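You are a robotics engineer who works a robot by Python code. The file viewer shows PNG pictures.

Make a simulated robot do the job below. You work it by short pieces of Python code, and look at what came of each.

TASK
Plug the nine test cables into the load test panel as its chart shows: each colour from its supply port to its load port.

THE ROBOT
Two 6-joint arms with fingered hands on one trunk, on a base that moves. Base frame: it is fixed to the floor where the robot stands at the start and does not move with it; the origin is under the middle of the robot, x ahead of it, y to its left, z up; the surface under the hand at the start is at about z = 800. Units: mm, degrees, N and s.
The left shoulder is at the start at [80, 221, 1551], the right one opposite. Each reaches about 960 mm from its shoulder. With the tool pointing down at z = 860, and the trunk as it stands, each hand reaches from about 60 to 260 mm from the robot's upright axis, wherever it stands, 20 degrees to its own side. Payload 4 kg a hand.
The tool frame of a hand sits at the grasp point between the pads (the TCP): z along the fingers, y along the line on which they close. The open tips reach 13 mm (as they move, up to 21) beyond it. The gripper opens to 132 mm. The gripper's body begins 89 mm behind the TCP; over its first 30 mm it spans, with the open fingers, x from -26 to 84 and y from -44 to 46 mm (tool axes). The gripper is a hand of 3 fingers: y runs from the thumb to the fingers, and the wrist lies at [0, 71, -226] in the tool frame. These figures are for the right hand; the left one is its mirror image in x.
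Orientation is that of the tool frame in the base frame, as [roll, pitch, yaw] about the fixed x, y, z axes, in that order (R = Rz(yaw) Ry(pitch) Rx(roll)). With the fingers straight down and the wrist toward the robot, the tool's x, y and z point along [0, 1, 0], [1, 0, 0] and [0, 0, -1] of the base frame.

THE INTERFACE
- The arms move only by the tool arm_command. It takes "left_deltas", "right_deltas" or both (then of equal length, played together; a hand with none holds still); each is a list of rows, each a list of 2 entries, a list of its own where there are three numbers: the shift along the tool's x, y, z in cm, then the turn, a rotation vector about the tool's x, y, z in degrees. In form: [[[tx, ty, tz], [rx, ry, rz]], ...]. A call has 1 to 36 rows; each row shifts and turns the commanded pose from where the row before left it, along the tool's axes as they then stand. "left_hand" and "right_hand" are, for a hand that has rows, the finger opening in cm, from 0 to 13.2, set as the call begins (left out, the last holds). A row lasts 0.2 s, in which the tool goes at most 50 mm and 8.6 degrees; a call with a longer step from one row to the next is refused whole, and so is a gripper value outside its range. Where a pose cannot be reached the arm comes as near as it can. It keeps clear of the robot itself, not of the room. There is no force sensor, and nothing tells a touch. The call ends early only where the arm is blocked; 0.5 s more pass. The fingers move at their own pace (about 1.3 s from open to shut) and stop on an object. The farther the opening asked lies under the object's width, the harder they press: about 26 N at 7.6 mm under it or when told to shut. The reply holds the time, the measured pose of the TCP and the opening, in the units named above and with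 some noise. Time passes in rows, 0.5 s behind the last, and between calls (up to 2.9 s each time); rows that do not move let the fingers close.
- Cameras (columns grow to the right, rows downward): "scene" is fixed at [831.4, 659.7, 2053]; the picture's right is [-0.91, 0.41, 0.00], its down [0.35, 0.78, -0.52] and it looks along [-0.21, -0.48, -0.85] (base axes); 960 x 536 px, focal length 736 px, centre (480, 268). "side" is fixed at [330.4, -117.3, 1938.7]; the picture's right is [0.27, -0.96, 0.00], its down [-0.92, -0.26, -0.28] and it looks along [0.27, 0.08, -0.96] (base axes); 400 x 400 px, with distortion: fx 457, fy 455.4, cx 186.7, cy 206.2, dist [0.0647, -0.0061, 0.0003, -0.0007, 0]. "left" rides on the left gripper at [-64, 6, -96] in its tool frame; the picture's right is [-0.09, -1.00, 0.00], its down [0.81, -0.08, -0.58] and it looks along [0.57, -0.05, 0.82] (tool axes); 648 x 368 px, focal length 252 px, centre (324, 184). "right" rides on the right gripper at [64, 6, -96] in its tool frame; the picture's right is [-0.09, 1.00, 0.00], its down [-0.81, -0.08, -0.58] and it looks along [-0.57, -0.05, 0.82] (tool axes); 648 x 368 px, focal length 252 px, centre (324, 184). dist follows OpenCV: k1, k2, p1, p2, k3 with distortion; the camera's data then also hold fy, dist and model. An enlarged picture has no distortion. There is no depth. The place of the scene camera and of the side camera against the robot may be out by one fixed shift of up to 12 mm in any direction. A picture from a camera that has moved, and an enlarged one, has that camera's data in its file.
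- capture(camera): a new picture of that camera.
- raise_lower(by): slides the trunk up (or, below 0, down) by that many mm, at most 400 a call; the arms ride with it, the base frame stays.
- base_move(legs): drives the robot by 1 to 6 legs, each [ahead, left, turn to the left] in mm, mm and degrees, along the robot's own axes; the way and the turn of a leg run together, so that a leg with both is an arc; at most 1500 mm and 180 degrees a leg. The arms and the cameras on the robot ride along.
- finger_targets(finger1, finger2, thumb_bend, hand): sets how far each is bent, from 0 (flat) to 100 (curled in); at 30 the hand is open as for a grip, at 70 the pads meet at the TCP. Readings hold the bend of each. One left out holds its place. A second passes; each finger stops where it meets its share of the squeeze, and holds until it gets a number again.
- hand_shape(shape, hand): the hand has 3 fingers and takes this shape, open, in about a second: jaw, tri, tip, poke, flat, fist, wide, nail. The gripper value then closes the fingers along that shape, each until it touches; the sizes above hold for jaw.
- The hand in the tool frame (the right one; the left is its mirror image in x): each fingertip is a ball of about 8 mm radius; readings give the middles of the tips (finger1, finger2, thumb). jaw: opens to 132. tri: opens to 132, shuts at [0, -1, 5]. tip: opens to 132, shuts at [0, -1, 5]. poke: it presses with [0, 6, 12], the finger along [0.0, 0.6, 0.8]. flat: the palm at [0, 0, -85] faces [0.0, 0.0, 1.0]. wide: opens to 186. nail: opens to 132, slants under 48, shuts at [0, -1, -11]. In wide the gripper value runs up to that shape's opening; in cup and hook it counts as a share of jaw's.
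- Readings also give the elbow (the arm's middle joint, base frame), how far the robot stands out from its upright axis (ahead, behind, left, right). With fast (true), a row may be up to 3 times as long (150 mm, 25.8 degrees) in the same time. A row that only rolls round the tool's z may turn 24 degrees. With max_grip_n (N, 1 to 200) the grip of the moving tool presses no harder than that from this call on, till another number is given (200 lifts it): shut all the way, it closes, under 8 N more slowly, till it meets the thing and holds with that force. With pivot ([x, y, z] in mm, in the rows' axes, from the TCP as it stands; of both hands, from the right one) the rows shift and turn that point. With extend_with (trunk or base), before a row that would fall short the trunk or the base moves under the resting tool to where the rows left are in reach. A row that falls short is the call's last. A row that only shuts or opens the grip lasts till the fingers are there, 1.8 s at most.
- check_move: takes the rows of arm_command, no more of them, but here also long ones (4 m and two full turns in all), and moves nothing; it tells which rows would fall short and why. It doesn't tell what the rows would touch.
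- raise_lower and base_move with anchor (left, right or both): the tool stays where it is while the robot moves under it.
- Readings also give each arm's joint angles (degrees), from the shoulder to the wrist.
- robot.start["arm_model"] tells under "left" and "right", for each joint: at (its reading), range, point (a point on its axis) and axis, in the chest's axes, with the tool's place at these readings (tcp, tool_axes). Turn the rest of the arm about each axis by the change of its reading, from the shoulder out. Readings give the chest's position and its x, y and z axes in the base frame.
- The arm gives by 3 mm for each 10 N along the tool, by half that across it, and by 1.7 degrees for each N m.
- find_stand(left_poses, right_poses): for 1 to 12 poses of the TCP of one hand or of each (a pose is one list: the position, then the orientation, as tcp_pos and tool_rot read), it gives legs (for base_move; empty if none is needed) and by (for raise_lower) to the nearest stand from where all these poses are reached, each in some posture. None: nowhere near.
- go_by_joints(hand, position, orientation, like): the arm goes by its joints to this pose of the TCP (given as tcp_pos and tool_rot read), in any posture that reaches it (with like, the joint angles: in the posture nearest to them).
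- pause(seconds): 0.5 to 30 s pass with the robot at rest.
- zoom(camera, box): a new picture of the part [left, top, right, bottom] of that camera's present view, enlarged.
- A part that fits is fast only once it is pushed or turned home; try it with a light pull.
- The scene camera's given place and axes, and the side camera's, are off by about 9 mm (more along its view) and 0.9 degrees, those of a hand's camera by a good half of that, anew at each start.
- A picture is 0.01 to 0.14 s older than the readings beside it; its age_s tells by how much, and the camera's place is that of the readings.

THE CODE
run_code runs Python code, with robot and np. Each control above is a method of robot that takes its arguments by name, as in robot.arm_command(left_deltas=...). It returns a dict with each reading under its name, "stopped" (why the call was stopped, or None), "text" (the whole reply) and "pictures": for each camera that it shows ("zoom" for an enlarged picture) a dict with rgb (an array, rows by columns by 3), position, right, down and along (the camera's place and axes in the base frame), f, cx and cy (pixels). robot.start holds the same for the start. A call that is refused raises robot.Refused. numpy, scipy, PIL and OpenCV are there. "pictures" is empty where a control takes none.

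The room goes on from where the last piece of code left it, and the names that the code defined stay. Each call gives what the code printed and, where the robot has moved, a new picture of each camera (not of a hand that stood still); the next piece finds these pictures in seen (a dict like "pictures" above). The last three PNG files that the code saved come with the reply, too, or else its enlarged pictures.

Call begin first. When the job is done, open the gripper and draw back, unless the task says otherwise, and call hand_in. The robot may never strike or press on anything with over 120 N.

Request:
begin()

```text
The code runs in /workdir/runs/start0.
time: 0.0
left_tcp_pos: [729.1, 221.2, 1020.2]
left_tool_rot: [151.5, 0.0, 90.0]
left_grip_width: 132.0
left_shape: jaw
left_bend: [30.0, 30.0, 30.0]
left_fingertips: [[-12.4, 73.5, 5.2], [12.3, 73.7, 4.4], [0.2, -75.2, 4.2]]
left_joint angles: [0.0, 36.6, 0.0, 56.8, 0.0, -104.6, 0.0]
left_elbow: [331.9, 220.4, 1271.9]
right_tcp_pos: [643.5, -225.3, 985.1]
right_tool_rot: [-179.9, 0.0, 89.9]
right_grip_width: 131.8
right_shape: jaw
right_bend: [30.0, 30.0, 30.0]
right_fingertips: [[11.8, 73.3, 5.9], [-12.0, 74.5, 5.2], [-0.3, -75.2, 3.4]]
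right_joint angles: [0.4, 48.8, 0.0, 27.4, -0.3, -116.0, -0.4]
right_elbow: [387.4, -224.4, 1331.6]
trunk travel left (down, up): [-803.0, 37.0]
robot x, y, heading: [0.9, -1.4, -0.1]
stands out: [807.0, 290.0, 292.0, 293.0]
chest position: [5.8, -1.0, 1551.1]
chest axes: [[1.0, 0.0, -0.0038], [0.0, 1.0, 0.0], [0.0038, 0.0, 1.0]]
at 0 s; pictures: scene, right, left, side
```

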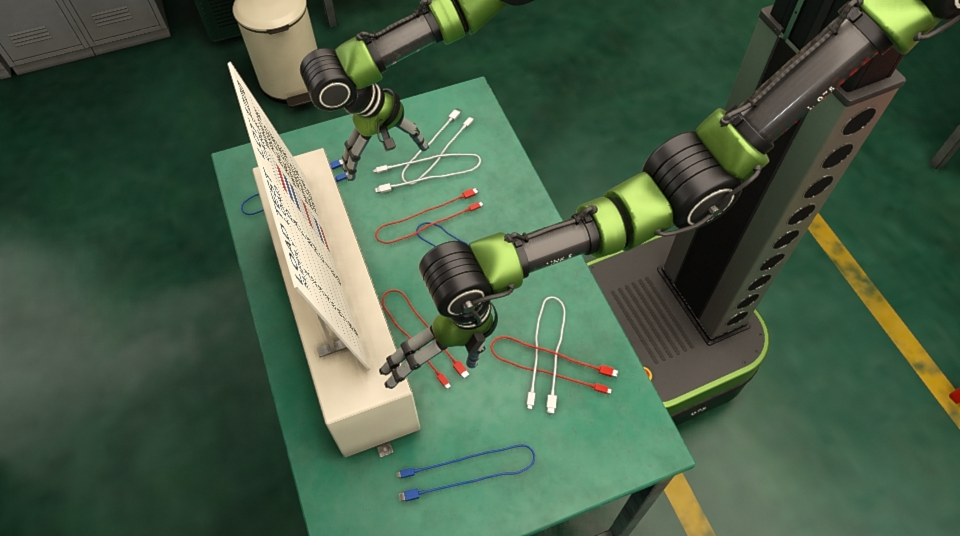

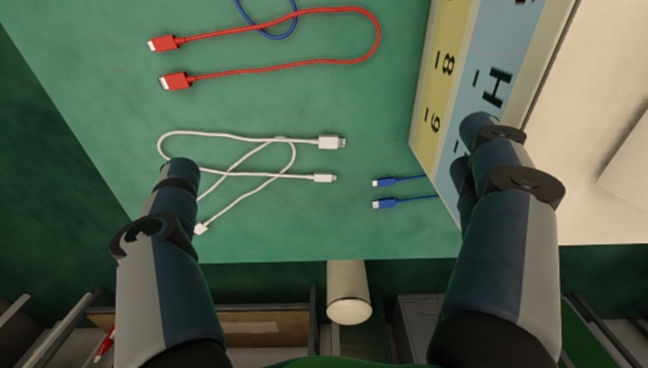

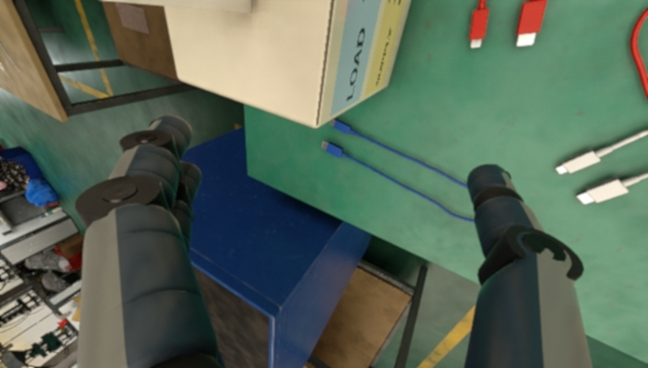

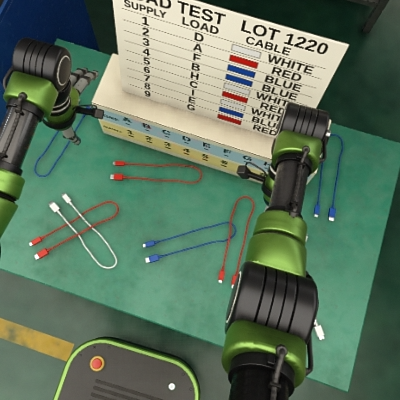

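```python
print(robot.start.keys())
print(robot.start['arm_model'])
for k,v in robot.start['pictures'].items():
    print(k,{a:b for a,b in v.items() if a!='rgb'})
r=robot.zoom(camera='side',box=[100,0,360,140])
r=robot.zoom(camera='side',box=[90,90,290,200])
print(r['text'])
```

```text
dict_keys(['stopped', 'text', 'time', 'left_tcp_pos', 'left_tool_rot', 'left_grip_width', 'left_shape', 'left_bend', 'left_fingertips', 'left_joint angles', 'left_elbow', 'right_tcp_pos', 'right_tool_rot', 'right_grip_width', 'right_shape', 'right_bend', 'right_fingertips', 'right_joint angles', 'right_elbow', 'trunk travel left (down, up)', 'robot x, y, heading', 'stands out', 'chest position', 'chest axes', 'pictures', 'arm_model'])
{'left': {'at': [0.0, 36.61, 0.0, 56.78, 0.0, -104.59, 0.02], 'range': [[-107.0, 107.0], [-66.0, 124.0], [0.0, 0.0], [2.0, 147.0], [-164.0, 164.0], [-115.0, 115.0], [-172.0, 172.0]], 'point': [[73.7, 220.8, 104.0], [74.1, 220.8, 0.4], [141.5, 220.8, -89.6], [329.2, 220.9, -277.0], [440.9, 220.9, -308.0], [673.0, 220.9, -293.3], [659.6, 220.9, -362.1]], 'axis': [[-0.0038, 0.0, 1.0], [0.0, -1.0, 0.0], [0.0, 0.0, 0.0], [0.0, -1.0, 0.0], [-0.998, -0.0001, -0.063], [0.0, -1.0, 0.0], [0.1905, 0.0, 0.9817]], 'slides': [False, False, False, False, False, False, False], 'tcp': [720.6, 220.9, -524.9], 'tool_axes': [[-0.0004, 1.0, 0.0], [0.8745, 0.0003, 0.4851], [0.4851, 0.0002, -0.8745]]}, 'right': {'at': [0.37, 48.78, 0.0, 27.39, -0.27, -116.04, -0.4], 'range': [[-107.0, 107.0], [-66.0, 124.0], [0.0, 0.0], [2.0, 147.0], [-164.0, 164.0], [-115.0, 115.0], [-172.0, 172.0]], 'point': [[73.7, -220.8, 104.0], [74.1, -220.8, 0.4], [159.0, -221.4, -73.4], [382.0, -222.8, -216.9], [479.4, -223.5, -279.6], [705.5, -224.9, -334.3], [660.8, -224.9, -388.2]], 'axis': [[0.0038,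 0.0, -1.0], [-0.0065, -1.0, 0.0], [0.0, 0.0, 0.0], [-0.0065, -1.0, 0.0], [0.9719, -0.0063, -0.2352], [-0.0054, -1.0, 0.0045], [-0.6381, 0.0, -0.7699]], 'slides': [False, False, False, False, False, False, False], 'tcp': [636.1, -224.9, -560.3], 'tool_axes': [[0.0, 1.0, 0.0], [1.0, 0.0, 0.0061], [0.0061, 0.0, -1.0]]}}
scene {'position': array([ 831.4,  659.7, 2053. ]), 'right': array([-0.9134,  0.4072,  0.    ]), 'down': array([ 0.3477,  0.7801, -0.5202]), 'along': array([-0.2118, -0.4751, -0.8541]), 'f': 736.3, 'cx': 480.0, 'cy': 268.0, 'age_s': 0.039}
right {'position': array([ 648.2, -161. , 1083.4]), 'right': array([ 0.9957, -0.0927, -0.0015]), 'down': array([-0.075 , -0.8149,  0.5748]), 'along': array([-0.0546, -0.5722, -0.8183]), 'f': 251.8, 'cx': 324.0, 'cy': 184.0, 'age_s': 0.028}
left {'position': array([ 686.5,  155.3, 1107.7]), 'right': array([-0.8744, -0.0947, -0.4757]), 'down': array([-0.3434,  0.8135,  0.4693]), 'along': array([ 0.3426,  0.5738, -0.7439]), 'f': 251.8, 'cx': 324.0, 'cy': 184.0, 'age_s': 0.024}
side {'position': array([ 330.4, -117.3, 1938.7]), 'right': array([ 0.2713, -0.9625,  0.    ]), 'down': array([-0.9242, -0.2605, -0.2792]), 'along': array([ 0.2687,  0.0757, -0.9602]), 'f': 457.0, 'cx': 186.7, 'cy': 206.2, 'fy': 455.4, 'dist': array([ 0.0647, -0.0061,  0.0003, -0.0007,  0.    ]), 'model': 'radial', 'age_s': 0.041}
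2.01 times; it has an f, cx and cy of its own
at 0 s; pictures: 002_zoom.png, 003_zoom.png
```

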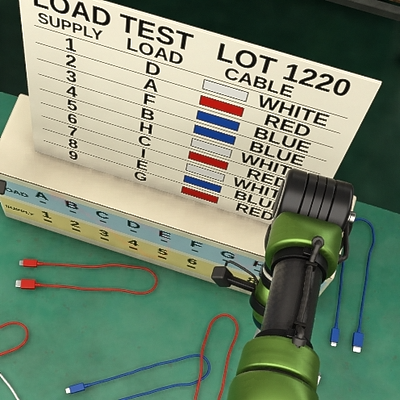

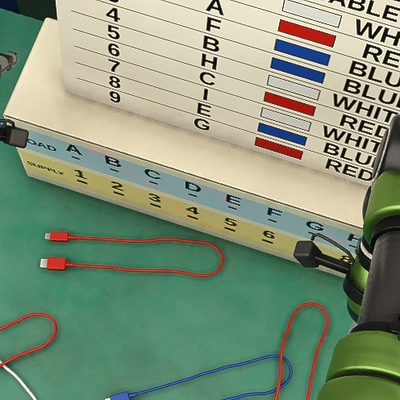

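```python
from PIL import Image
import cv2
def up(p,name,s=2):
    im=Image.fromarray(p['rgb']); im=im.resize((im.width*s,im.height*s),Image.LANCZOS); im.save(name)
r=robot.zoom(camera='side',box=[115,0,325,140]); up(r['pictures']['zoom'],'a.png')
r=robot.zoom(camera='right',box=[400,0,560,150]); up(r['pictures']['zoom'],'b.png')
r=robot.zoom(camera='right',box=[290,110,450,220]); up(r['pictures']['zoom'],'c.png')
```

```text
at 0 s; pictures: a.png, b.png, c.png
```

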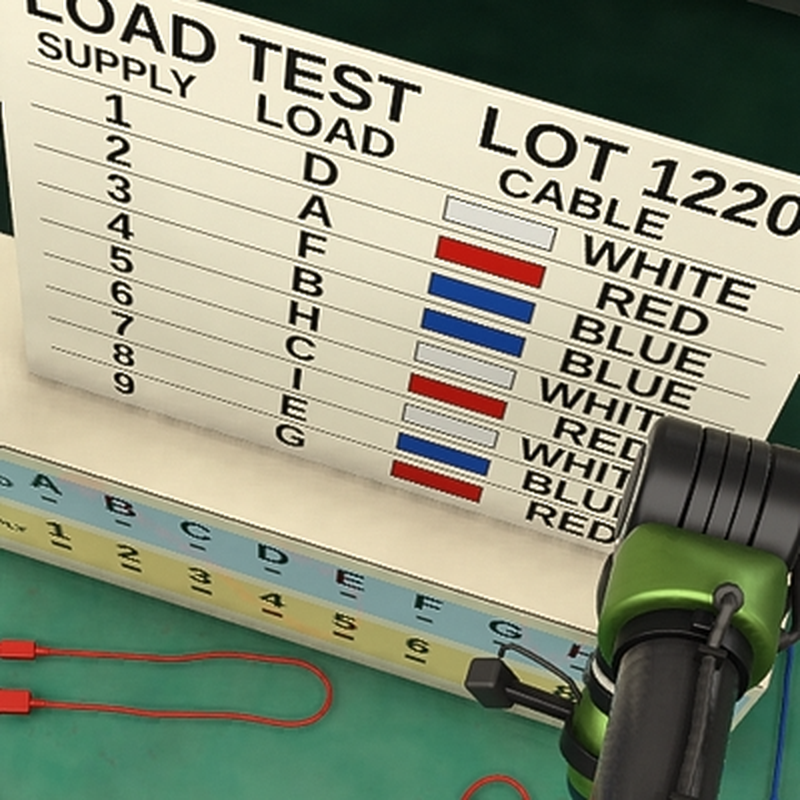

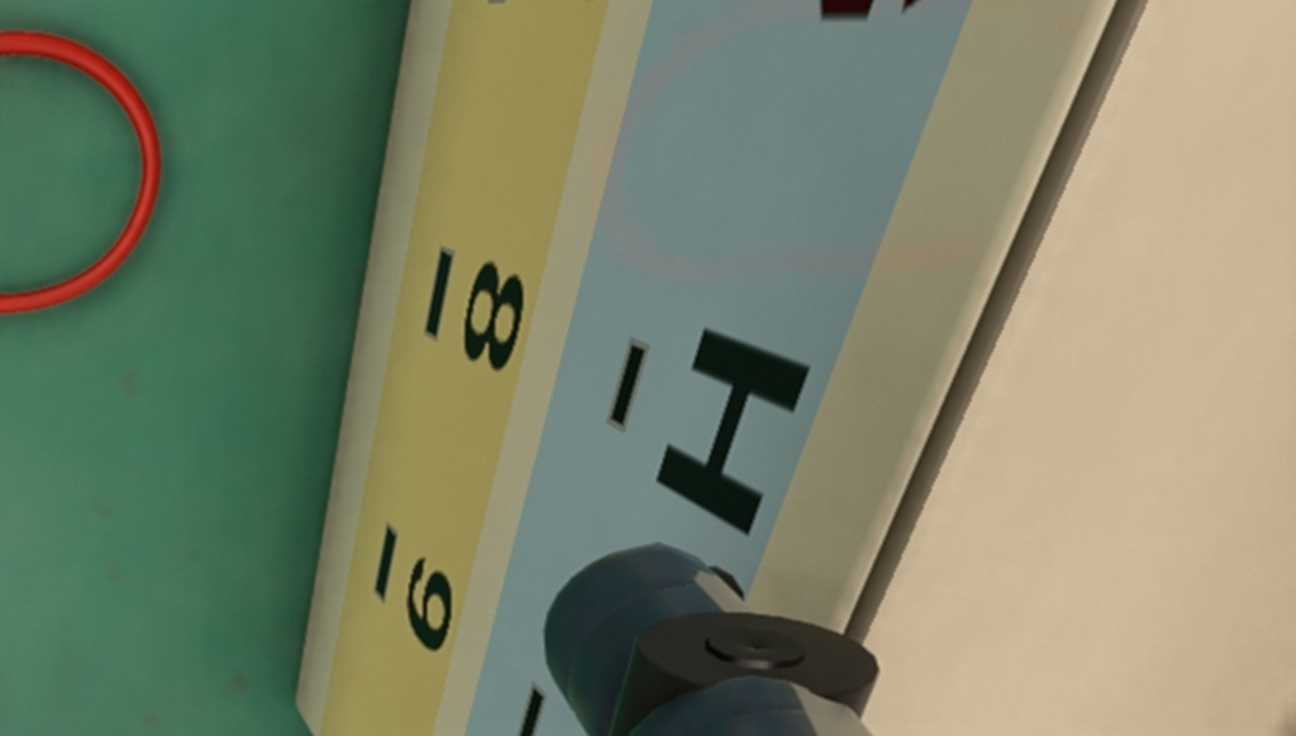

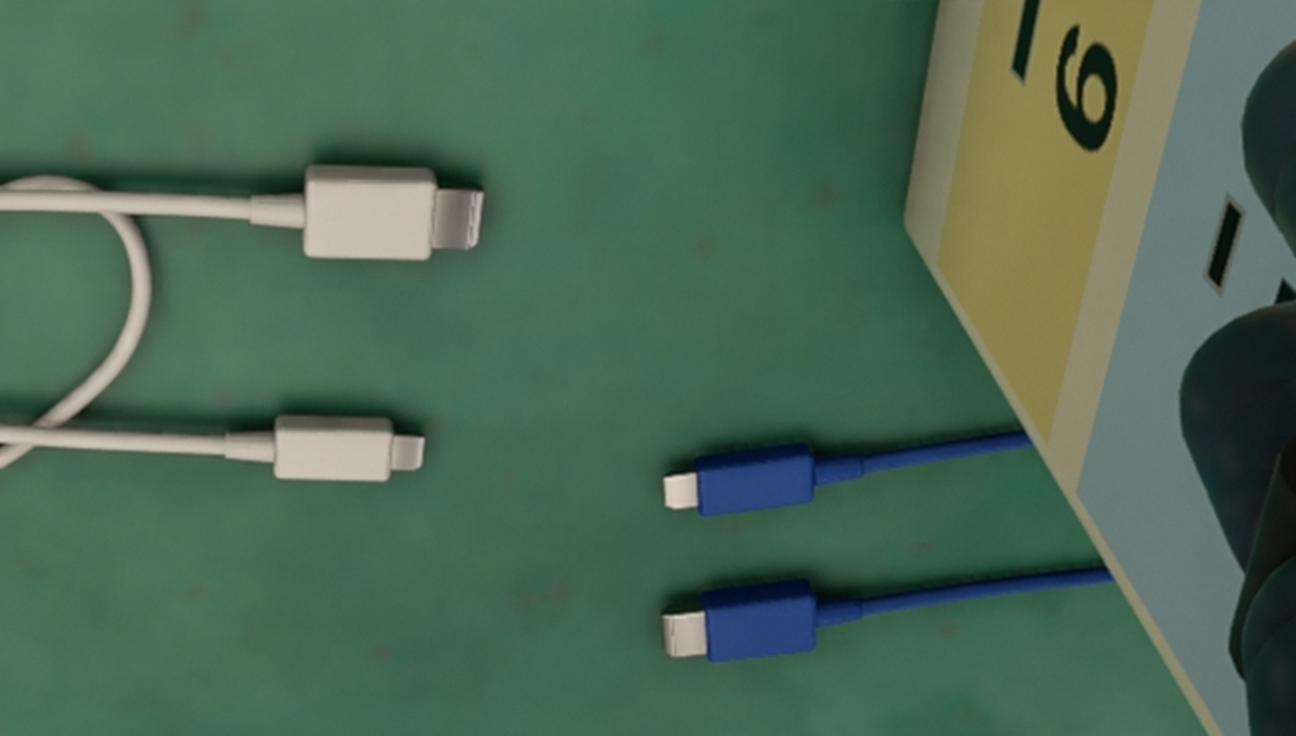

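```python
import time, os
print(os.getcwd(), os.listdir('.'))
from scipy.spatial.transform import Rotation as Rot
np.set_printoptions(precision=2,suppress=True,linewidth=160)
def RM(rpy): return Rot.from_euler('xyz',rpy,degrees=True).as_matrix()
def RPY(R): return Rot.from_matrix(R).as_euler('xyz',degrees=True)
def ray(p,u,v):
    if 'dist' in p and p.get('dist') is not None:
        K=np.array([[p['f'],0,p['cx']],[0,p['fy'],p['cy']],[0,0,1]])
        x,y=cv2.undistortPoints(np.array([[[u,v]]],float),K,np.array(p['dist']))[0,0]
    else:
        x=(u-p['cx'])/p['f']; y=(v-p['cy'])/p.get('fy',p['f'])
    d=p['along']+x*p['right']+y*p['down']
    return np.array(p['position'],float),d/np.linalg.norm(d)
def onz(p,u,v,z):
    o,d=ray(p,u,v); return o+d*(z-o[2])/d[2]
def proj(p,X):
    d=np.array(X,float)-p['position']; z=d@p['along']
    return np.stack([p['cx']+p['f']*(d@p['right'])/z,p['cy']+p.get('fy',p['f'])*(d@p['down'])/z],-1)
def tri(rays):
    A=np.zeros((3,3));b=np.zeros(3)
    for o,d in rays:
        M=np.eye(3)-np.outer(d,d);A+=M;b+=M@o
    X=np.linalg.solve(A,b)
    return X,[round(float(np.linalg.norm(np.cross(X-o,d))),2) for o,d in rays]
P=robot.start['pictures']
for nm,s,d in [('redA',(461,370),(117,176)),('redC',(444,381),(119,163)),('red2A',(608,371),(35,241)),('whA',(552,404),(54,206))]:
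    print(nm,tri([ray(P['scene'],*s),ray(P['side'],*d)]))
print('box corners',onz(P['scene'],419,430,800),onz(P['scene'],345,456,800),onz(P['right'],409,146,800),onz(P['left'],388,85,800))
print(tri([ray(P['scene'],412,393),ray(P['left'],318,126)]))
print(tri([ray(P['scene'],419,430),ray(P['left'],388,85)]))
print('table',[onz(P['scene'],*q,800) for q in [(213,154),(485,77),(694,465)]])
```

```text
/workdir/runs/start0 ['now.json', '.link', '.new', 'a.png', '.mark', 'c.png', '.shown', 'printed.txt', 'pics', 'b.png']
redA (array([656.51, 164.12, 850.31]), [8.72, 8.72])
redC (array([691.73, 170.5 , 849.07]), [8.77, 8.77])
red2A (array([438.16, 285.52, 894.76]), [10.43, 10.43])
whA (array([539.27, 287.4 , 852.95]), [8.39, 8.39])
box corners [754.26 223.47 800.  ] [887.83 214.61 800.  ] [ 739.85 -311.38  800.  ] [761.38 222.71 800.  ]
(array([755.64, 220.57, 970.26]), [3.57, 3.57])
(array([757.38, 223.26, 804.21]), [3.3, 3.3])
table [array([ 937.64, -544.68,  800.  ]), array([ 294.42, -515.84,  800.  ]), array([346.69, 472.96, 800.  ])]
at 0 s; pictures: none, as the robot has not moved
```

```python
from scipy.optimize import least_squares
AM=robot.start['arm_model']
S={k:v for k,v in robot.start.items() if k!='pictures'}
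def upd(r):
    for k,v in r.items():
        if k not in('pictures',): S[k]=v
    return r
def fk(h,q,full=False):
    m=AM[h]; R=np.eye(3); t=np.zeros(3); pts=[]
    for i in range(7):
        a=np.array(m['axis'][i]); p=np.array(m['point'][i])
        pts.append(R@p+t)
        if i==2: continue
        Ri=Rot.from_rotvec(a/np.linalg.norm(a)*np.radians(q[i]-m['at'][i])).as_matrix()
        t=R@(p-Ri@p)+t; R=R@Ri
    T=R@np.array(m['tcp'])+t; RR=R@np.array(m['tool_axes']).T
    if full: return T,RR,pts
    return T,RR
def chest():
    return np.array(S['chest position']),np.array(S['chest axes']).T
def ik(h,pos,R,q0=None,ch=None):
    c,C=chest() if ch is None else ch
    p=C.T@(np.array(pos)-c); Rr=C.T@R
    idx=[0,1,3,4,5,6]; rg=np.array(AM[h]['range'])[idx]
    if q0 is None: q0=S[h+'_joint angles']
    x0=np.clip(np.array(q0)[idx],rg[:,0]+.1,rg[:,1]-.1)
    def f(x):
        q=np.zeros(7);q[idx]=x;T,RR=fk(h,q)
        return np.r_[T-p,200*Rot.from_matrix(RR@Rr.T).as_rotvec()]
    s=least_squares(f,x0,bounds=(rg[:,0],rg[:,1]),max_nfev=60)
    q=np.zeros(7);q[idx]=s.x
    return q,float(np.linalg.norm(s.fun))
def pose(h): return np.array(S[h+'_tcp_pos'],float),RM(S[h+'_tool_rot'])
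def Rz(a): return Rot.from_euler('z',a,degrees=True).as_matrix()
def Ry(a): return Rot.from_euler('y',a,degrees=True).as_matrix()
def Rx(a): return Rot.from_euler('x',a,degrees=True).as_matrix()
def GR(h,yaw,tilt,roll=0):
    # plug direction = heading yaw; tilt>0: fingers point forward (hand leans back)
    B=np.array([[-1,0,0],[0,1,0],[0,0,-1.]]).T if h=='right' else np.array([[1,0,0],[0,-1,0],[0,0,-1.]]).T
    return Rz(yaw)@Rx(roll)@Ry(-tilt)@B
for h in('left','right'):
    T,R=fk(h,S[h+'_joint angles']);c,C=chest();print(h,c+C@T,RPY(C@R))
print(GR('right',0,30))
for dz in (0,-100,-200):
  ch=(np.array([5.8,-1,1551+dz]),np.eye(3))
  for tilt in (0,20,40):
    for pos in ([720,-220,850],[720,0,850],[720,150,850]):
        print(dz,tilt,pos,*ik('right',pos,GR('right',0,tilt),[0,30,0,50,30,-80,60],ch))
```

```text
left [ 724.36  219.87 1023.48] [151.2   0.   90. ]
right [ 640.18 -226.32  988.57] [179.8    0.03  89.98]
[[-0.87  0.    0.5 ]
 [ 0.    1.    0.  ]
 [-0.5   0.   -0.87]]
0 0 [720, -220, 850] [ -5.57  45.63   0.    12.13 -44.71 -59.37 -59.81] 58.95481163987248
0 0 [720, 0, 850] [-23.57  47.25   0.    12.13 -37.82 -64.33 -47.46] 92.99439854616736
0 0 [720, 150, 850] [-33.55  48.99   0.    12.13 -33.56 -63.46 -39.69] 138.29080514081392
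0 20 [720, -220, 850] [ -6.66  42.45   0.    12.13 -54.91 -52.07 -41.84] 23.674273445246516
0 20 [720, 0, 850] [-25.88  44.48   0.    12.13 -48.26 -59.11 -31.27] 63.187617243737854
0 20 [720, 150, 850] [-35.91  46.69   0.    12.13 -44.02 -59.1  -25.73] 113.2261628020399
0 40 [720, -220, 850] [ -8.07  37.37   0.    12.14 -74.73 -46.21 -12.94] 6.236295182298465
0 40 [720, 0, 850] [-28.42  40.63   0.    12.14 -62.96 -55.59  -9.98] 49.84933491276354
0 40 [720, 150, 850] [-38.28  43.77   0.    12.13 -56.92 -56.35  -8.9 ] 102.59751760043004
-100 0 [720, -220, 850] [ -6.27  53.22   0.    12.13 -41.57 -72.09 -67.94] 17.2395335139279
-100 0 [720, 0, 850] [-24.15  54.55   0.    12.13 -36.08 -76.5  -53.71] 52.70752556535093
-100 0 [720, 150, 850] [-34.03  55.91   0.    12.13 -32.23 -74.31 -44.67] 98.56428704272383
-100 20 [720, -220, 850] [ -7.37  33.02   0.    46.79 -44.67 -72.58 -64.15] 2.6719378868436937e-13
-100 20 [720, 0, 850] [-27.12  51.91   0.    12.13 -45.68 -71.78 -37.93] 17.21033596851966
-100 20 [720, 150, 850] [-36.94  53.55   0.    12.13 -42.45 -69.93 -30.73] 68.55154376375737
-100 40 [720, -220, 850] [ -8.37  20.58   0.    60.12 -53.8  -61.22 -47.57] 1.6125340764530624e-13
-100 40 [720, 0, 850] [-30.67  41.72   0.    23.89 -58.22 -70.82 -20.96] 6.410438561549098e-13
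-100 40 [720, 150, 850] [-40.03  50.06   0.    12.13 -55.59 -66.84 -12.86] 52.700193610436656
-200 0 [720, -220, 850] [ -6.48  47.82   0.    39.37 -39.71 -92.17 -83.38] 2.089961819796621e-13
-200 0 [720, 0, 850] [-24.47  62.2    0.    12.13 -35.61 -88.34 -59.82] 23.073752332059794
-200 0 [720, 150, 850] [-34.37  63.29   0.    12.13 -31.83 -85.4  -49.7 ] 69.45113218994699
-200 20 [720, -220, 850] [ -7.36  30.41   0.    68.02 -42.24 -86.15 -77.16] 1.3375022479936573e-13
-200 20 [720, 0, 850] [-27.51  45.44   0.    41.61 -43.65 -91.7  -54.73] 5.466394693751901e-13
-200 20 [720, 150, 850] [-37.69  61.11   0.    12.13 -41.64 -81.39 -36.34] 35.521099754618156
-200 40 [720, -220, 850] [ -8.36  18.54   0.    79.96 -47.86 -72.53 -62.56] 2.5537329585015183e-13
-200 40 [720, 0, 850] [-30.65  32.1    0.    58.73 -53.69 -85.09 -42.29] 1.738105410804825e-12
-200 40 [720, 150, 850] [-41.42  57.38   0.    12.13 -54.48 -78.46 -18.38] 14.340103182548306
at 0 s; pictures: none, as the robot has not moved
```

```python
def rows_between(p0,R0,p1,R1,step=40,astep=8,nmin=1):
    rv=Rot.from_matrix(R0.T@R1).as_rotvec()
    n=int(max(nmin,np.ceil(np.linalg.norm(p1-p0)/step),np.ceil(np.degrees(np.linalg.norm(rv))/astep)))
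    rows=[];R=R0.copy()
    for i in range(n):
        rows.append([list(map(float,R.T@(p1-p0)/n/10)),list(map(float,np.degrees(rv)/n))])
        R=R@Rot.from_rotvec(rv/n).as_matrix()
    return rows
def show(r,h):
    print(' t',r['time'],h,np.array(r[h+'_tcp_pos']),np.array(r[h+'_tool_rot']),'w',r[h+'_grip_width'],'stop',r['stopped'])
def mv(h,p1,R1=None,step=40,astep=8,quiet=False,**kw):
    p0,R0=pose(h)
    if R1 is None:R1=R0
    rows=rows_between(p0,R0,np.array(p1,float),R1,step,astep)
    if 'w' in kw: kw[h+'_hand']=kw.pop('w')/10
    for i in range(0,len(rows),36):
        r=upd(robot.arm_command(**{h+'_deltas':rows[i:i+36]},**kw))
        if r['stopped']: break
    if not quiet or r['stopped']: show(r,h)
    return r
def chk(h,p1,R1):
    p0,R0=pose(h)
    return robot.check_move(**{h+'_deltas':rows_between(p0,R0,np.array(p1,float),R1)})['text']
r=mv('left',[620,240,1100]); print(r['text'])
r=mv('right',[560,-230,1060])
print(chk('right',[560,-230,1100],GR('right',0,30)))
print(chk('left',[560,240,1100],GR('left',0,30)))
```

```text
t 1.6 left [ 682.2  229.3 1052.9] [151.4   0.   90. ] w 132.0 stop None
time: 1.6
left_tcp_pos: [682.2, 229.3, 1052.9]
left_tool_rot: [151.4, 0.0, 90.0]
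left_grip_width: 132.0
left_shape: jaw
left_bend: [30.0, 30.0, 30.0]
left_fingertips: [[-12.4, 73.5, 5.2], [12.3, 73.7, 4.4], [0.2, -75.2, 4.2]]
left_joint angles: [0.9, 28.0, 0.0, 76.5, -0.1, -115.6, -0.9]
left_elbow: [289.8, 223.9, 1238.5]
left hand out of reach, approached as far as the arm can: row 2 (row 2: joint 5 at its end (1 is at the shoulder); short by 11.0 mm and 0.0 degrees)
right_tcp_pos: [642.5, -224.5, 984.4]
right_tool_rot: [-179.8, 0.0, 89.9]
right_grip_width: 131.8
right_shape: jaw
right_bend: [30.0, 30.0, 30.0]
right_fingertips: [[11.8, 73.3, 5.9], [-12.0, 74.5, 5.2], [-0.3, -75.2, 3.4]]
right_joint angles: [0.3, 49.0, 0.0, 27.0, -0.2, -115.9, -0.4]
right_elbow: [389.5, -222.9, 1331.6]
left joints allow a turn about the tool's z of: [170.0, -170.0]
trunk travel left (down, up): [-803.0, 37.0]
robot x, y, heading: [0.9, -1.4, -0.1]
stands out: [769.0, 290.0, 294.0, 293.0]
chest position: [5.3, 0.4, 1550.5]
chest axes: [[1.0, 0.0, -0.0034], [0.0, 1.0, 0.0], [0.0034, 0.0, 1.0]]
 t 2.1 right [ 642.9 -224.6  984.4] [-179.8    0.    89.9] w 131.8 stop None
right hand would fall short: row 1, 2, 3, 4, 5, 6, 7, 8, 9, 10, 11, 12 (row 1: joint 5 at its end (1 is at the shoulder); short by 12.0 mm and 7.0 degrees; another posture of the arm reaches the last pose; with extend_with the robot looks for a place from which the rows are in reach)
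right fingertips at the last pose, as now bent (base frame): [[550.0, -157.0, 1093.0], [570.0, -157.0, 1105.0], [560.0, -306.0, 1100.0]]
left hand would fall short: row 1, 2, 3 (row 1: joint 5 at its end (1 is at the shoulder); short by 12.0 mm and 7.0 degrees; another posture of the arm reaches the last pose; with extend_with the robot looks for a place from which the rows are in reach)
left fingertips at the last pose, as now bent (base frame): [[551.0, 166.0, 1091.0], [571.0, 166.0, 1103.0], [560.0, 315.0, 1098.0]]
at 2 s; pictures: scene, left, side
```

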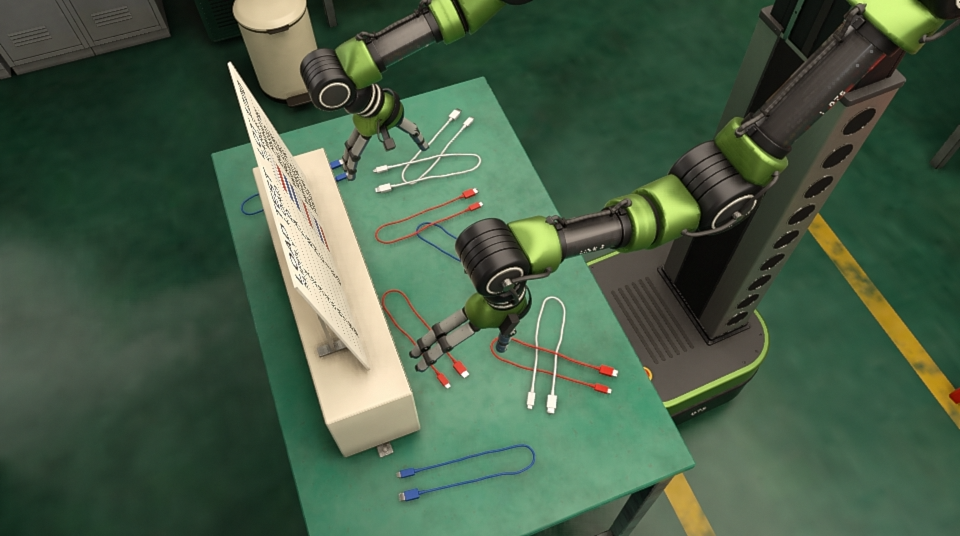

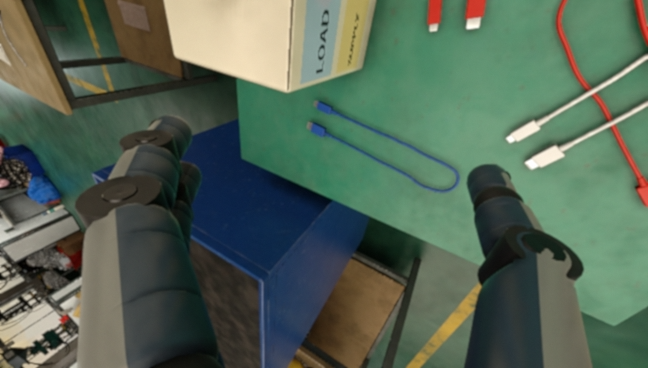

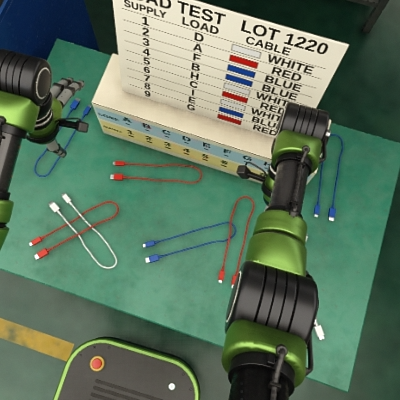

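```python
def fkw(h,q,ch=None):
    c,C=chest() if ch is None else ch
    T,R=fk(h,q); return c+C@T,C@R
def jpath(h,q0,q1,step=40,astep=7.5):
    q0=np.array(q0,float);q1=np.array(q1,float)
    n=2
    while True:
        L=[fkw(h,q0+(q1-q0)*i/n) for i in range(n+1)]
        ok=all(np.linalg.norm(a[0]-b[0])<=step and np.degrees(Rot.from_matrix(a[1].T@b[1]).magnitude())<=astep for a,b in zip(L,L[1:]))
        if ok: return L
        n+=1
def rows_of(L):
    return [[list(map(float,a[1].T@(b[0]-a[0])/10)),list(map(float,Rot.from_matrix(a[1].T@b[1]).as_rotvec(degrees=True)))] for a,b in zip(L,L[1:])]
for h,pos,q0 in(('right',[560,-230,1060],[0,10,0,70,-50,-70,-60]),('left',[560,230,1060],[0,10,0,70,-50,-70,-60])):
    q,e=ik(h,pos,GR(h,0,30),q0);print(h,q,e)
    L=jpath(h,S[h+'_joint angles'],q)
    for p,R in L: print(p,RPY(R),p+R@[0,82,13],p+R@[0,-84,13])
    print(robot.check_move(**{h+'_deltas':rows_of(L)})['text'])
```

```text
right [ -9.45  -0.05   0.   109.77 -44.22 -88.15 -76.76] 3.777596539258024e-13
[ 640.26 -223.53  988.73] [179.89  -0.07  90.05] [ 722.29 -223.44  975.9 ] [ 556.29 -223.59  975.57]
[ 648.21 -221.    979.37] [175.64  -0.14  95.82] [ 730.54 -212.59  972.63] [ 565.86 -229.35  960.03]
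[ 654.06 -218.39  972.56] [171.74   0.49 101.78] [ 735.33 -201.45  971.47] [ 574.55 -235.19  947.63]
[ 657.7  -215.83  968.21] [168.29   1.76 107.84] [ 736.61 -190.3   972.12] [ 582.2  -241.1   938.45]
[ 659.09 -213.43  966.22] [165.39   3.63 113.96] [ 734.39 -179.42  974.31] [ 588.67 -247.06  932.52]
[ 658.2  -211.36  966.48] [163.12   6.01 120.08] [ 728.76 -169.1   977.79] [ 593.84 -253.1   929.86]
[ 655.05 -209.75  968.91] [161.57   8.79 126.22] [ 719.9  -159.67  982.33] [ 597.59 -259.21  930.48]
[ 649.71 -208.76  973.4 ] [160.8   11.86 132.4 ] [ 708.02 -151.43  987.78] [ 599.81 -265.42  934.36]
[ 642.26 -208.54  979.91] [160.87  15.1  138.65] [ 693.41 -144.68  994.  ] [ 600.43 -271.76  941.47]
[ 632.81 -209.23  988.38] [161.81  18.36 145.02] [ 676.37 -139.68 1000.95] [ 599.34 -278.25  951.77]
[ 621.48 -210.95  998.79] [163.67  21.51 151.58] [ 657.25 -136.67 1008.63] [ 596.5  -284.93  965.2 ]
[ 608.4  -213.81 1011.13] [166.46  24.4  158.37] [ 636.38 -135.87 1017.1 ] [ 591.83 -291.82  981.7 ]
[ 593.71 -217.9  1025.42] [170.16  26.87 165.41] [ 614.1  -137.43 1026.49] [ 585.3  -298.94 1001.19]
[ 577.54 -223.29 1041.69] [174.72  28.78 172.65] [ 590.72 -141.45 1036.96] [ 576.87 -306.33 1023.56]
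[ 560.01 -230.   1059.99] [180.  30. 180.] [ 566.51 -148.   1048.74] [ 566.51 -314.   1048.74]
every row is in reach
right fingertips at the last pose, as now bent (base frame): [[553.0, -158.0, 1049.0], [573.0, -158.0, 1061.0], [562.0, -307.0, 1056.0]]
left [ -9.57  -0.01   0.   109.73 -44.25 -88.22 -76.68] 3.0010360251720296e-13
[ 677.37  229.64 1055.43] [150.99   0.08  90.04] [ 755.39  229.74 1083.83] [ 610.21  229.52 1003.32]
[ 674.65  226.02 1052.29] [148.8   -2.36  84.34] [ 751.02  217.15 1083.63] [610.07 234.68 997.69]
[ 670.67  222.59 1049.84] [147.18  -5.21  78.59] [ 744.53  204.57 1083.22] [609.39 240.19 993.62]
[ 665.45  219.44 1047.99] [146.22  -8.36  72.75] [ 735.95  192.25 1082.41] [608.16 245.99 991.09]
[ 659.03  216.7  1046.68] [145.96 -11.74  66.8 ] [ 725.35  180.49 1081.07] [606.37 252.06 990.08]
[ 651.45  214.48 1045.84] [146.46 -15.21  60.66] [ 712.86  169.58 1079.1 ] [604.03 258.37 990.6 ]
[ 642.78  212.93 1045.47] [147.79 -18.66  54.26] [ 698.6   159.85 1076.46] [601.14 264.89 992.63]
[ 633.11  212.17 1045.56] [149.99 -21.96  47.53] [ 682.77  151.62 1073.16] [597.7  271.59 996.16]
[ 622.53  212.32 1046.16] [153.09 -24.96  40.4 ] [ 665.54  145.18 1069.3 ] [ 593.74  278.45 1001.18]
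[ 611.16  213.51 1047.33] [157.09 -27.49  32.85] [ 647.15  140.81 1065.03] [ 589.26  285.45 1007.7 ]
[ 599.11  215.82 1049.17] [161.94 -29.4   24.9 ] [ 627.82  138.75 1060.54] [ 584.28  292.54 1015.71]
[ 586.49  219.32 1051.79] [167.52 -30.53  16.65] [ 607.78  139.18 1056.12] [ 578.81  299.69 1025.22]
[ 573.42  224.04 1055.35] [173.63 -30.76   8.26] [ 587.27  142.24 1052.07] [ 572.89  306.87 1036.23]
[ 560.01  230.   1059.99] [-180.  -30.   -0.] [ 566.51  148.   1048.73] [ 566.51  314.   1048.74]
every row is in reach
left fingertips at the last pose, as now bent (base frame): [[556.0, 155.0, 1049.0], [576.0, 155.0, 1061.0], [566.0, 304.0, 1056.0]]
at 2 s; pictures: scene, side
```

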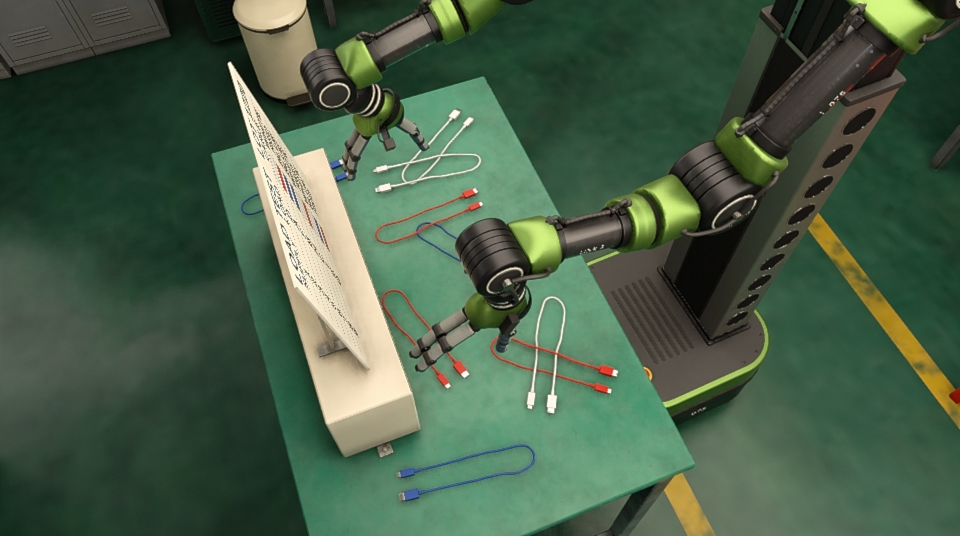

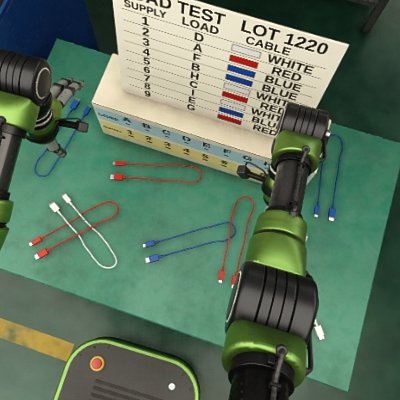

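```python
Z=[[0,0,0],[0,0,0]]
r=upd(robot.arm_command(left_deltas=[Z],right_deltas=[Z],left_hand=4,right_hand=4))
def runrows(h,rows,**kw):
    for i in range(0,len(rows),36):
        r=upd(robot.arm_command(**{h+'_deltas':rows[i:i+36]},**kw))
        if r['stopped'] or 'short' in r['text']: print(r['text']);break
    return r
for h,pos,q0 in(('right',[560,-230,1060],[0,10,0,70,-50,-70,-60]),('left',[560,230,1060],[0,10,0,70,-50,-70,-60])):
    q,e=ik(h,pos,GR(h,0,30),q0)
    r=runrows(h,rows_of(jpath(h,S[h+'_joint angles'],q)));show(r,h)
print(r['text'])
```

```text
t 8.0 right [ 562.2 -229.8 1058.1] [180.   29.9 179.6] w 39.6 stop None
 t 11.7 left [ 561.2  229.7 1059.1] [-179.8  -29.7   -0.1] w 40.0 stop None
time: 11.7
left_tcp_pos: [561.2, 229.7, 1059.1]
left_tool_rot: [-179.8, -29.7, -0.1]
left_grip_width: 40.0
left_shape: jaw
left_bend: [58.0, 58.0, 58.0]
left_fingertips: [[-12.1, 28.3, 4.9], [12.3, 27.9, 5.2], [0.4, -28.2, 3.9]]
left_joint angles: [-9.6, 0.1, 0.0, 109.7, -44.4, -88.4, -76.9]
left_elbow: [117.6, 212.2, 1177.4]
right_tcp_pos: [563.1, -230.2, 1058.9]
right_tool_rot: [179.7, 29.9, 179.5]
right_grip_width: 39.6
right_shape: jaw
right_bend: [58.0, 58.0, 58.0]
right_fingertips: [[12.0, 27.9, 5.3], [-12.0, 28.1, 5.4], [0.5, -29.2, 3.8]]
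right_joint angles: [-9.4, 0.1, 0.0, 109.7, -44.2, -88.4, -76.5]
right_elbow: [118.4, -214.1, 1175.7]
left joints allow a turn about the tool's z of: [80.0, -50.0]
trunk travel left (down, up): [-803.0, 37.0]
robot x, y, heading: [0.9, -1.4, -0.1]
stands out: [588.0, 290.0, 303.0, 303.0]
chest position: [2.8, -0.0, 1550.2]
chest axes: [[1.0, 0.0, -0.0018], [0.0, 1.0, 0.0], [0.0018, 0.0, 1.0]]
at 12 s; pictures: scene, right, left, side
```

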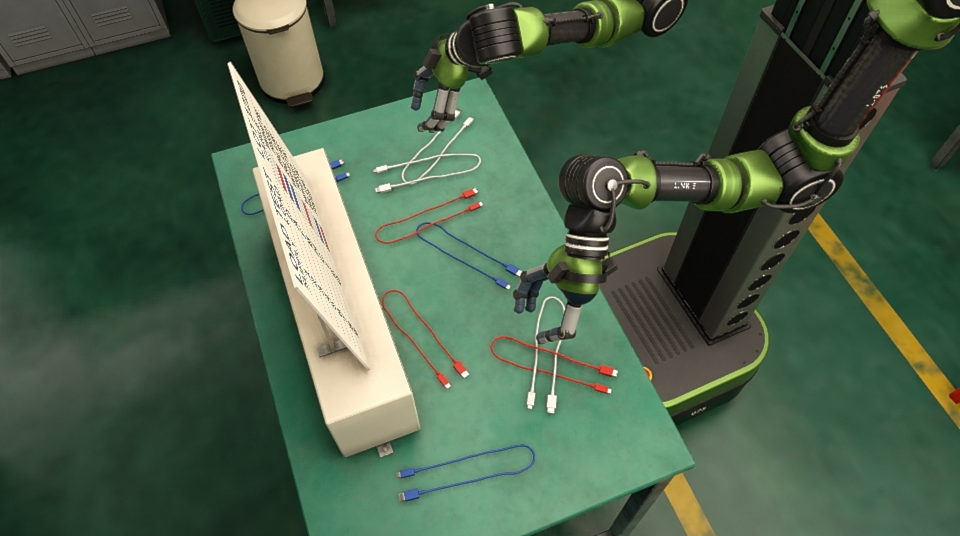

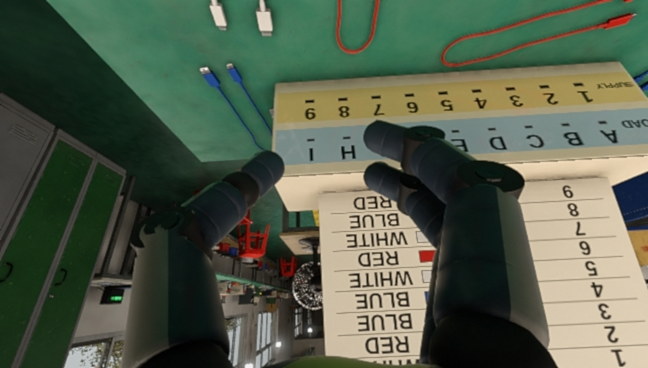

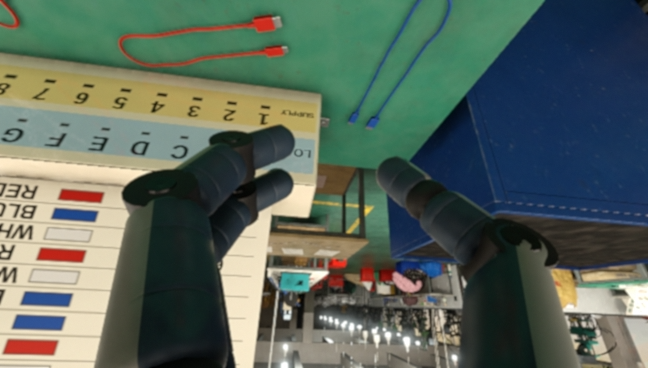

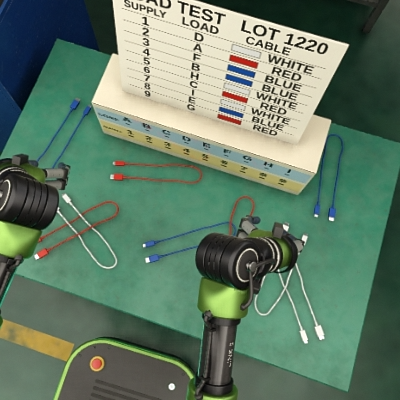

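```python
r=upd(robot.raise_lower(by=-100));show(r,'right')
r=upd(robot.raise_lower(by=-100,anchor='both'));show(r,'right');show(r,'left')
print(r['text'])
r=mv('right',[620,-200,890],GR('right',0,35))
def zoomat(cam,X,w=108,name=None,s=2,rot=True,p=None):
    if p is None: p=robot.capture(camera=cam)['pictures'][cam]
    u,v=proj(p,X); H,W=p['rgb'].shape[:2]; hh=w*H/W
    l=float(np.clip(u-w/2,0,W-w)); t=float(np.clip(v-hh/2,0,H-hh))
    z=robot.zoom(camera=cam,box=[l,t,l+w,t+hh])['pictures']['zoom']
    if name: up(z,name,s)
    return z
print(r['pictures'].keys())
```

```text
t 13.3 right [ 561.7 -229.5  958.7] [179.7  29.9 179.5] w 39.6 stop None
 t 15.5 right [ 561.6 -230.1  959.7] [180.   29.9 179.7] w 39.6 stop None
 t 15.5 left [561.8 227.7 959.6] [-179.9  -29.8    0. ] w 40.0 stop None
time: 15.5
left_tcp_pos: [561.8, 227.7, 959.6]
left_tool_rot: [-179.9, -29.8, 0.0]
left_grip_width: 40.0
left_shape: jaw
left_bend: [58.0, 58.0, 58.0]
left_fingertips: [[-12.1, 28.3, 4.9], [12.3, 27.9, 5.2], [0.4, -28.2, 3.9]]
left_joint angles: [-9.7, 5.9, 0.0, 120.6, -45.3, -100.3, -88.5]
left_elbow: [158.1, 210.3, 985.3]
right_tcp_pos: [561.6, -230.1, 959.7]
right_tool_rot: [180.0, 29.9, 179.7]
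right_grip_width: 39.6
right_shape: jaw
right_bend: [58.0, 58.0, 58.0]
right_fingertips: [[12.0, 27.9, 5.3], [-12.0, 28.1, 5.4], [0.5, -29.2, 3.8]]
right_joint angles: [-9.4, 5.8, 0.0, 120.8, -45.1, -100.4, -88.3]
right_elbow: [151.7, -205.7, 984.7]
trunk travel left (down, up): [-603.0, 237.0]
robot x, y, heading: [0.9, -1.4, -0.1]
stands out: [588.0, 290.0, 304.0, 303.0]
chest position: [3.6, 0.1, 1352.3]
chest axes: [[1.0, 0.0, -0.002], [0.0, 1.0, 0.0], [0.002, 0.0, 1.0]]
 t 17.2 right [ 619.7 -201.1  888.4] [-179.8   34.8 -179.7] w 39.6 stop None
dict_keys([])
at 17 s; pictures: scene, right, left, side
```

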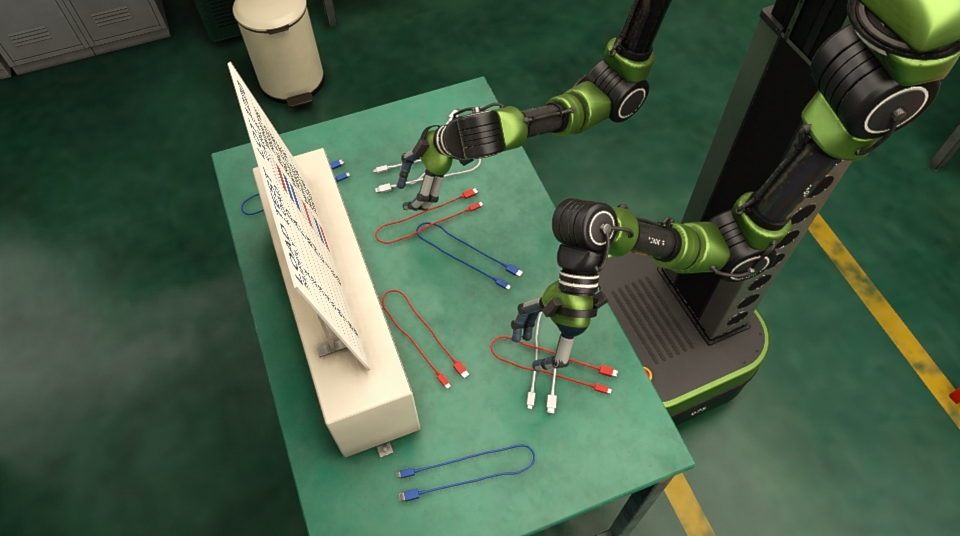

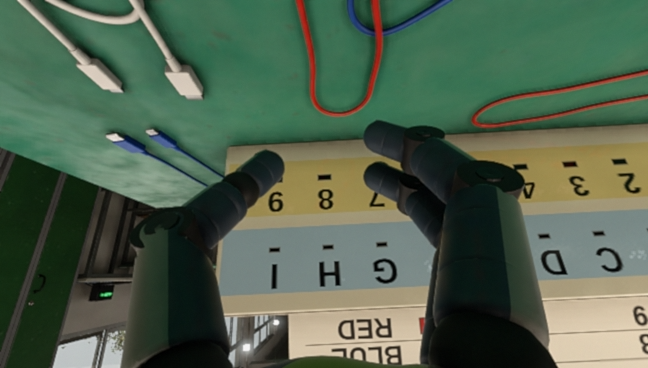

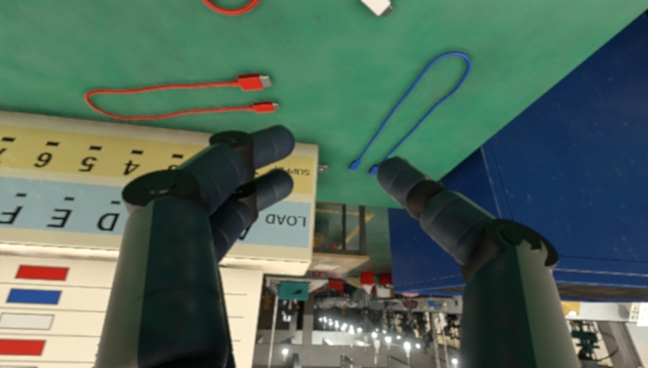

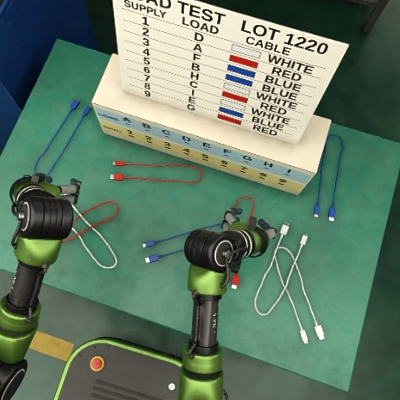

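```python
def zb(cam,u,v,w=108):
    W,H={'left':(648,368),'right':(648,368),'scene':(960,536),'side':(400,400)}[cam]; hh=w*H/W
    l=float(np.clip(u-w/2,0,W-w)); t=float(np.clip(v-hh/2,0,H-hh))
    r=robot.zoom(camera=cam,box=[l,t,l+w,t+hh]); upd(r)
    return r['pictures']['zoom']
def grid(ims,name,cols=2,s=1):
    ims=[i['rgb'] if isinstance(i,dict) else i for i in ims]
    while len(ims)%cols: ims.append(np.zeros_like(ims[0]))
    a=np.vstack([np.hstack(ims[i:i+cols]) for i in range(0,len(ims),cols)])
    im=Image.fromarray(a)
    if s!=1: im=im.resize((int(im.width*s),int(im.height*s)),Image.LANCZOS)
    im.save(name)
zs=[zb('right',325,180,60),zb('right',328,248,60),zb('right',185,82,80),zb('right',130,140,80),zb('left',260,92,80),zb('left',370,15,80)]
grid(zs,'a.png')
print({k:v for k,v in zs[0].items() if k!='rgb'}, S['time'])
print(robot.zoom(camera='right',box=[300,160,360,200])['text'])
```

```text
{'position': array([ 511. , -197.4,  931.5]), 'right': array([0.07, 1.  , 0.05]), 'down': array([ 0.34, -0.07,  0.94]), 'along': array([ 0.94, -0.05, -0.34]), 'f': 2719.4, 'cx': 313.2, 'cy': 227.2, 'age_s': 0.037} 17.2
9.20 times; it has an f, cx and cy of its own
at 17 s; pictures: a.png
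```

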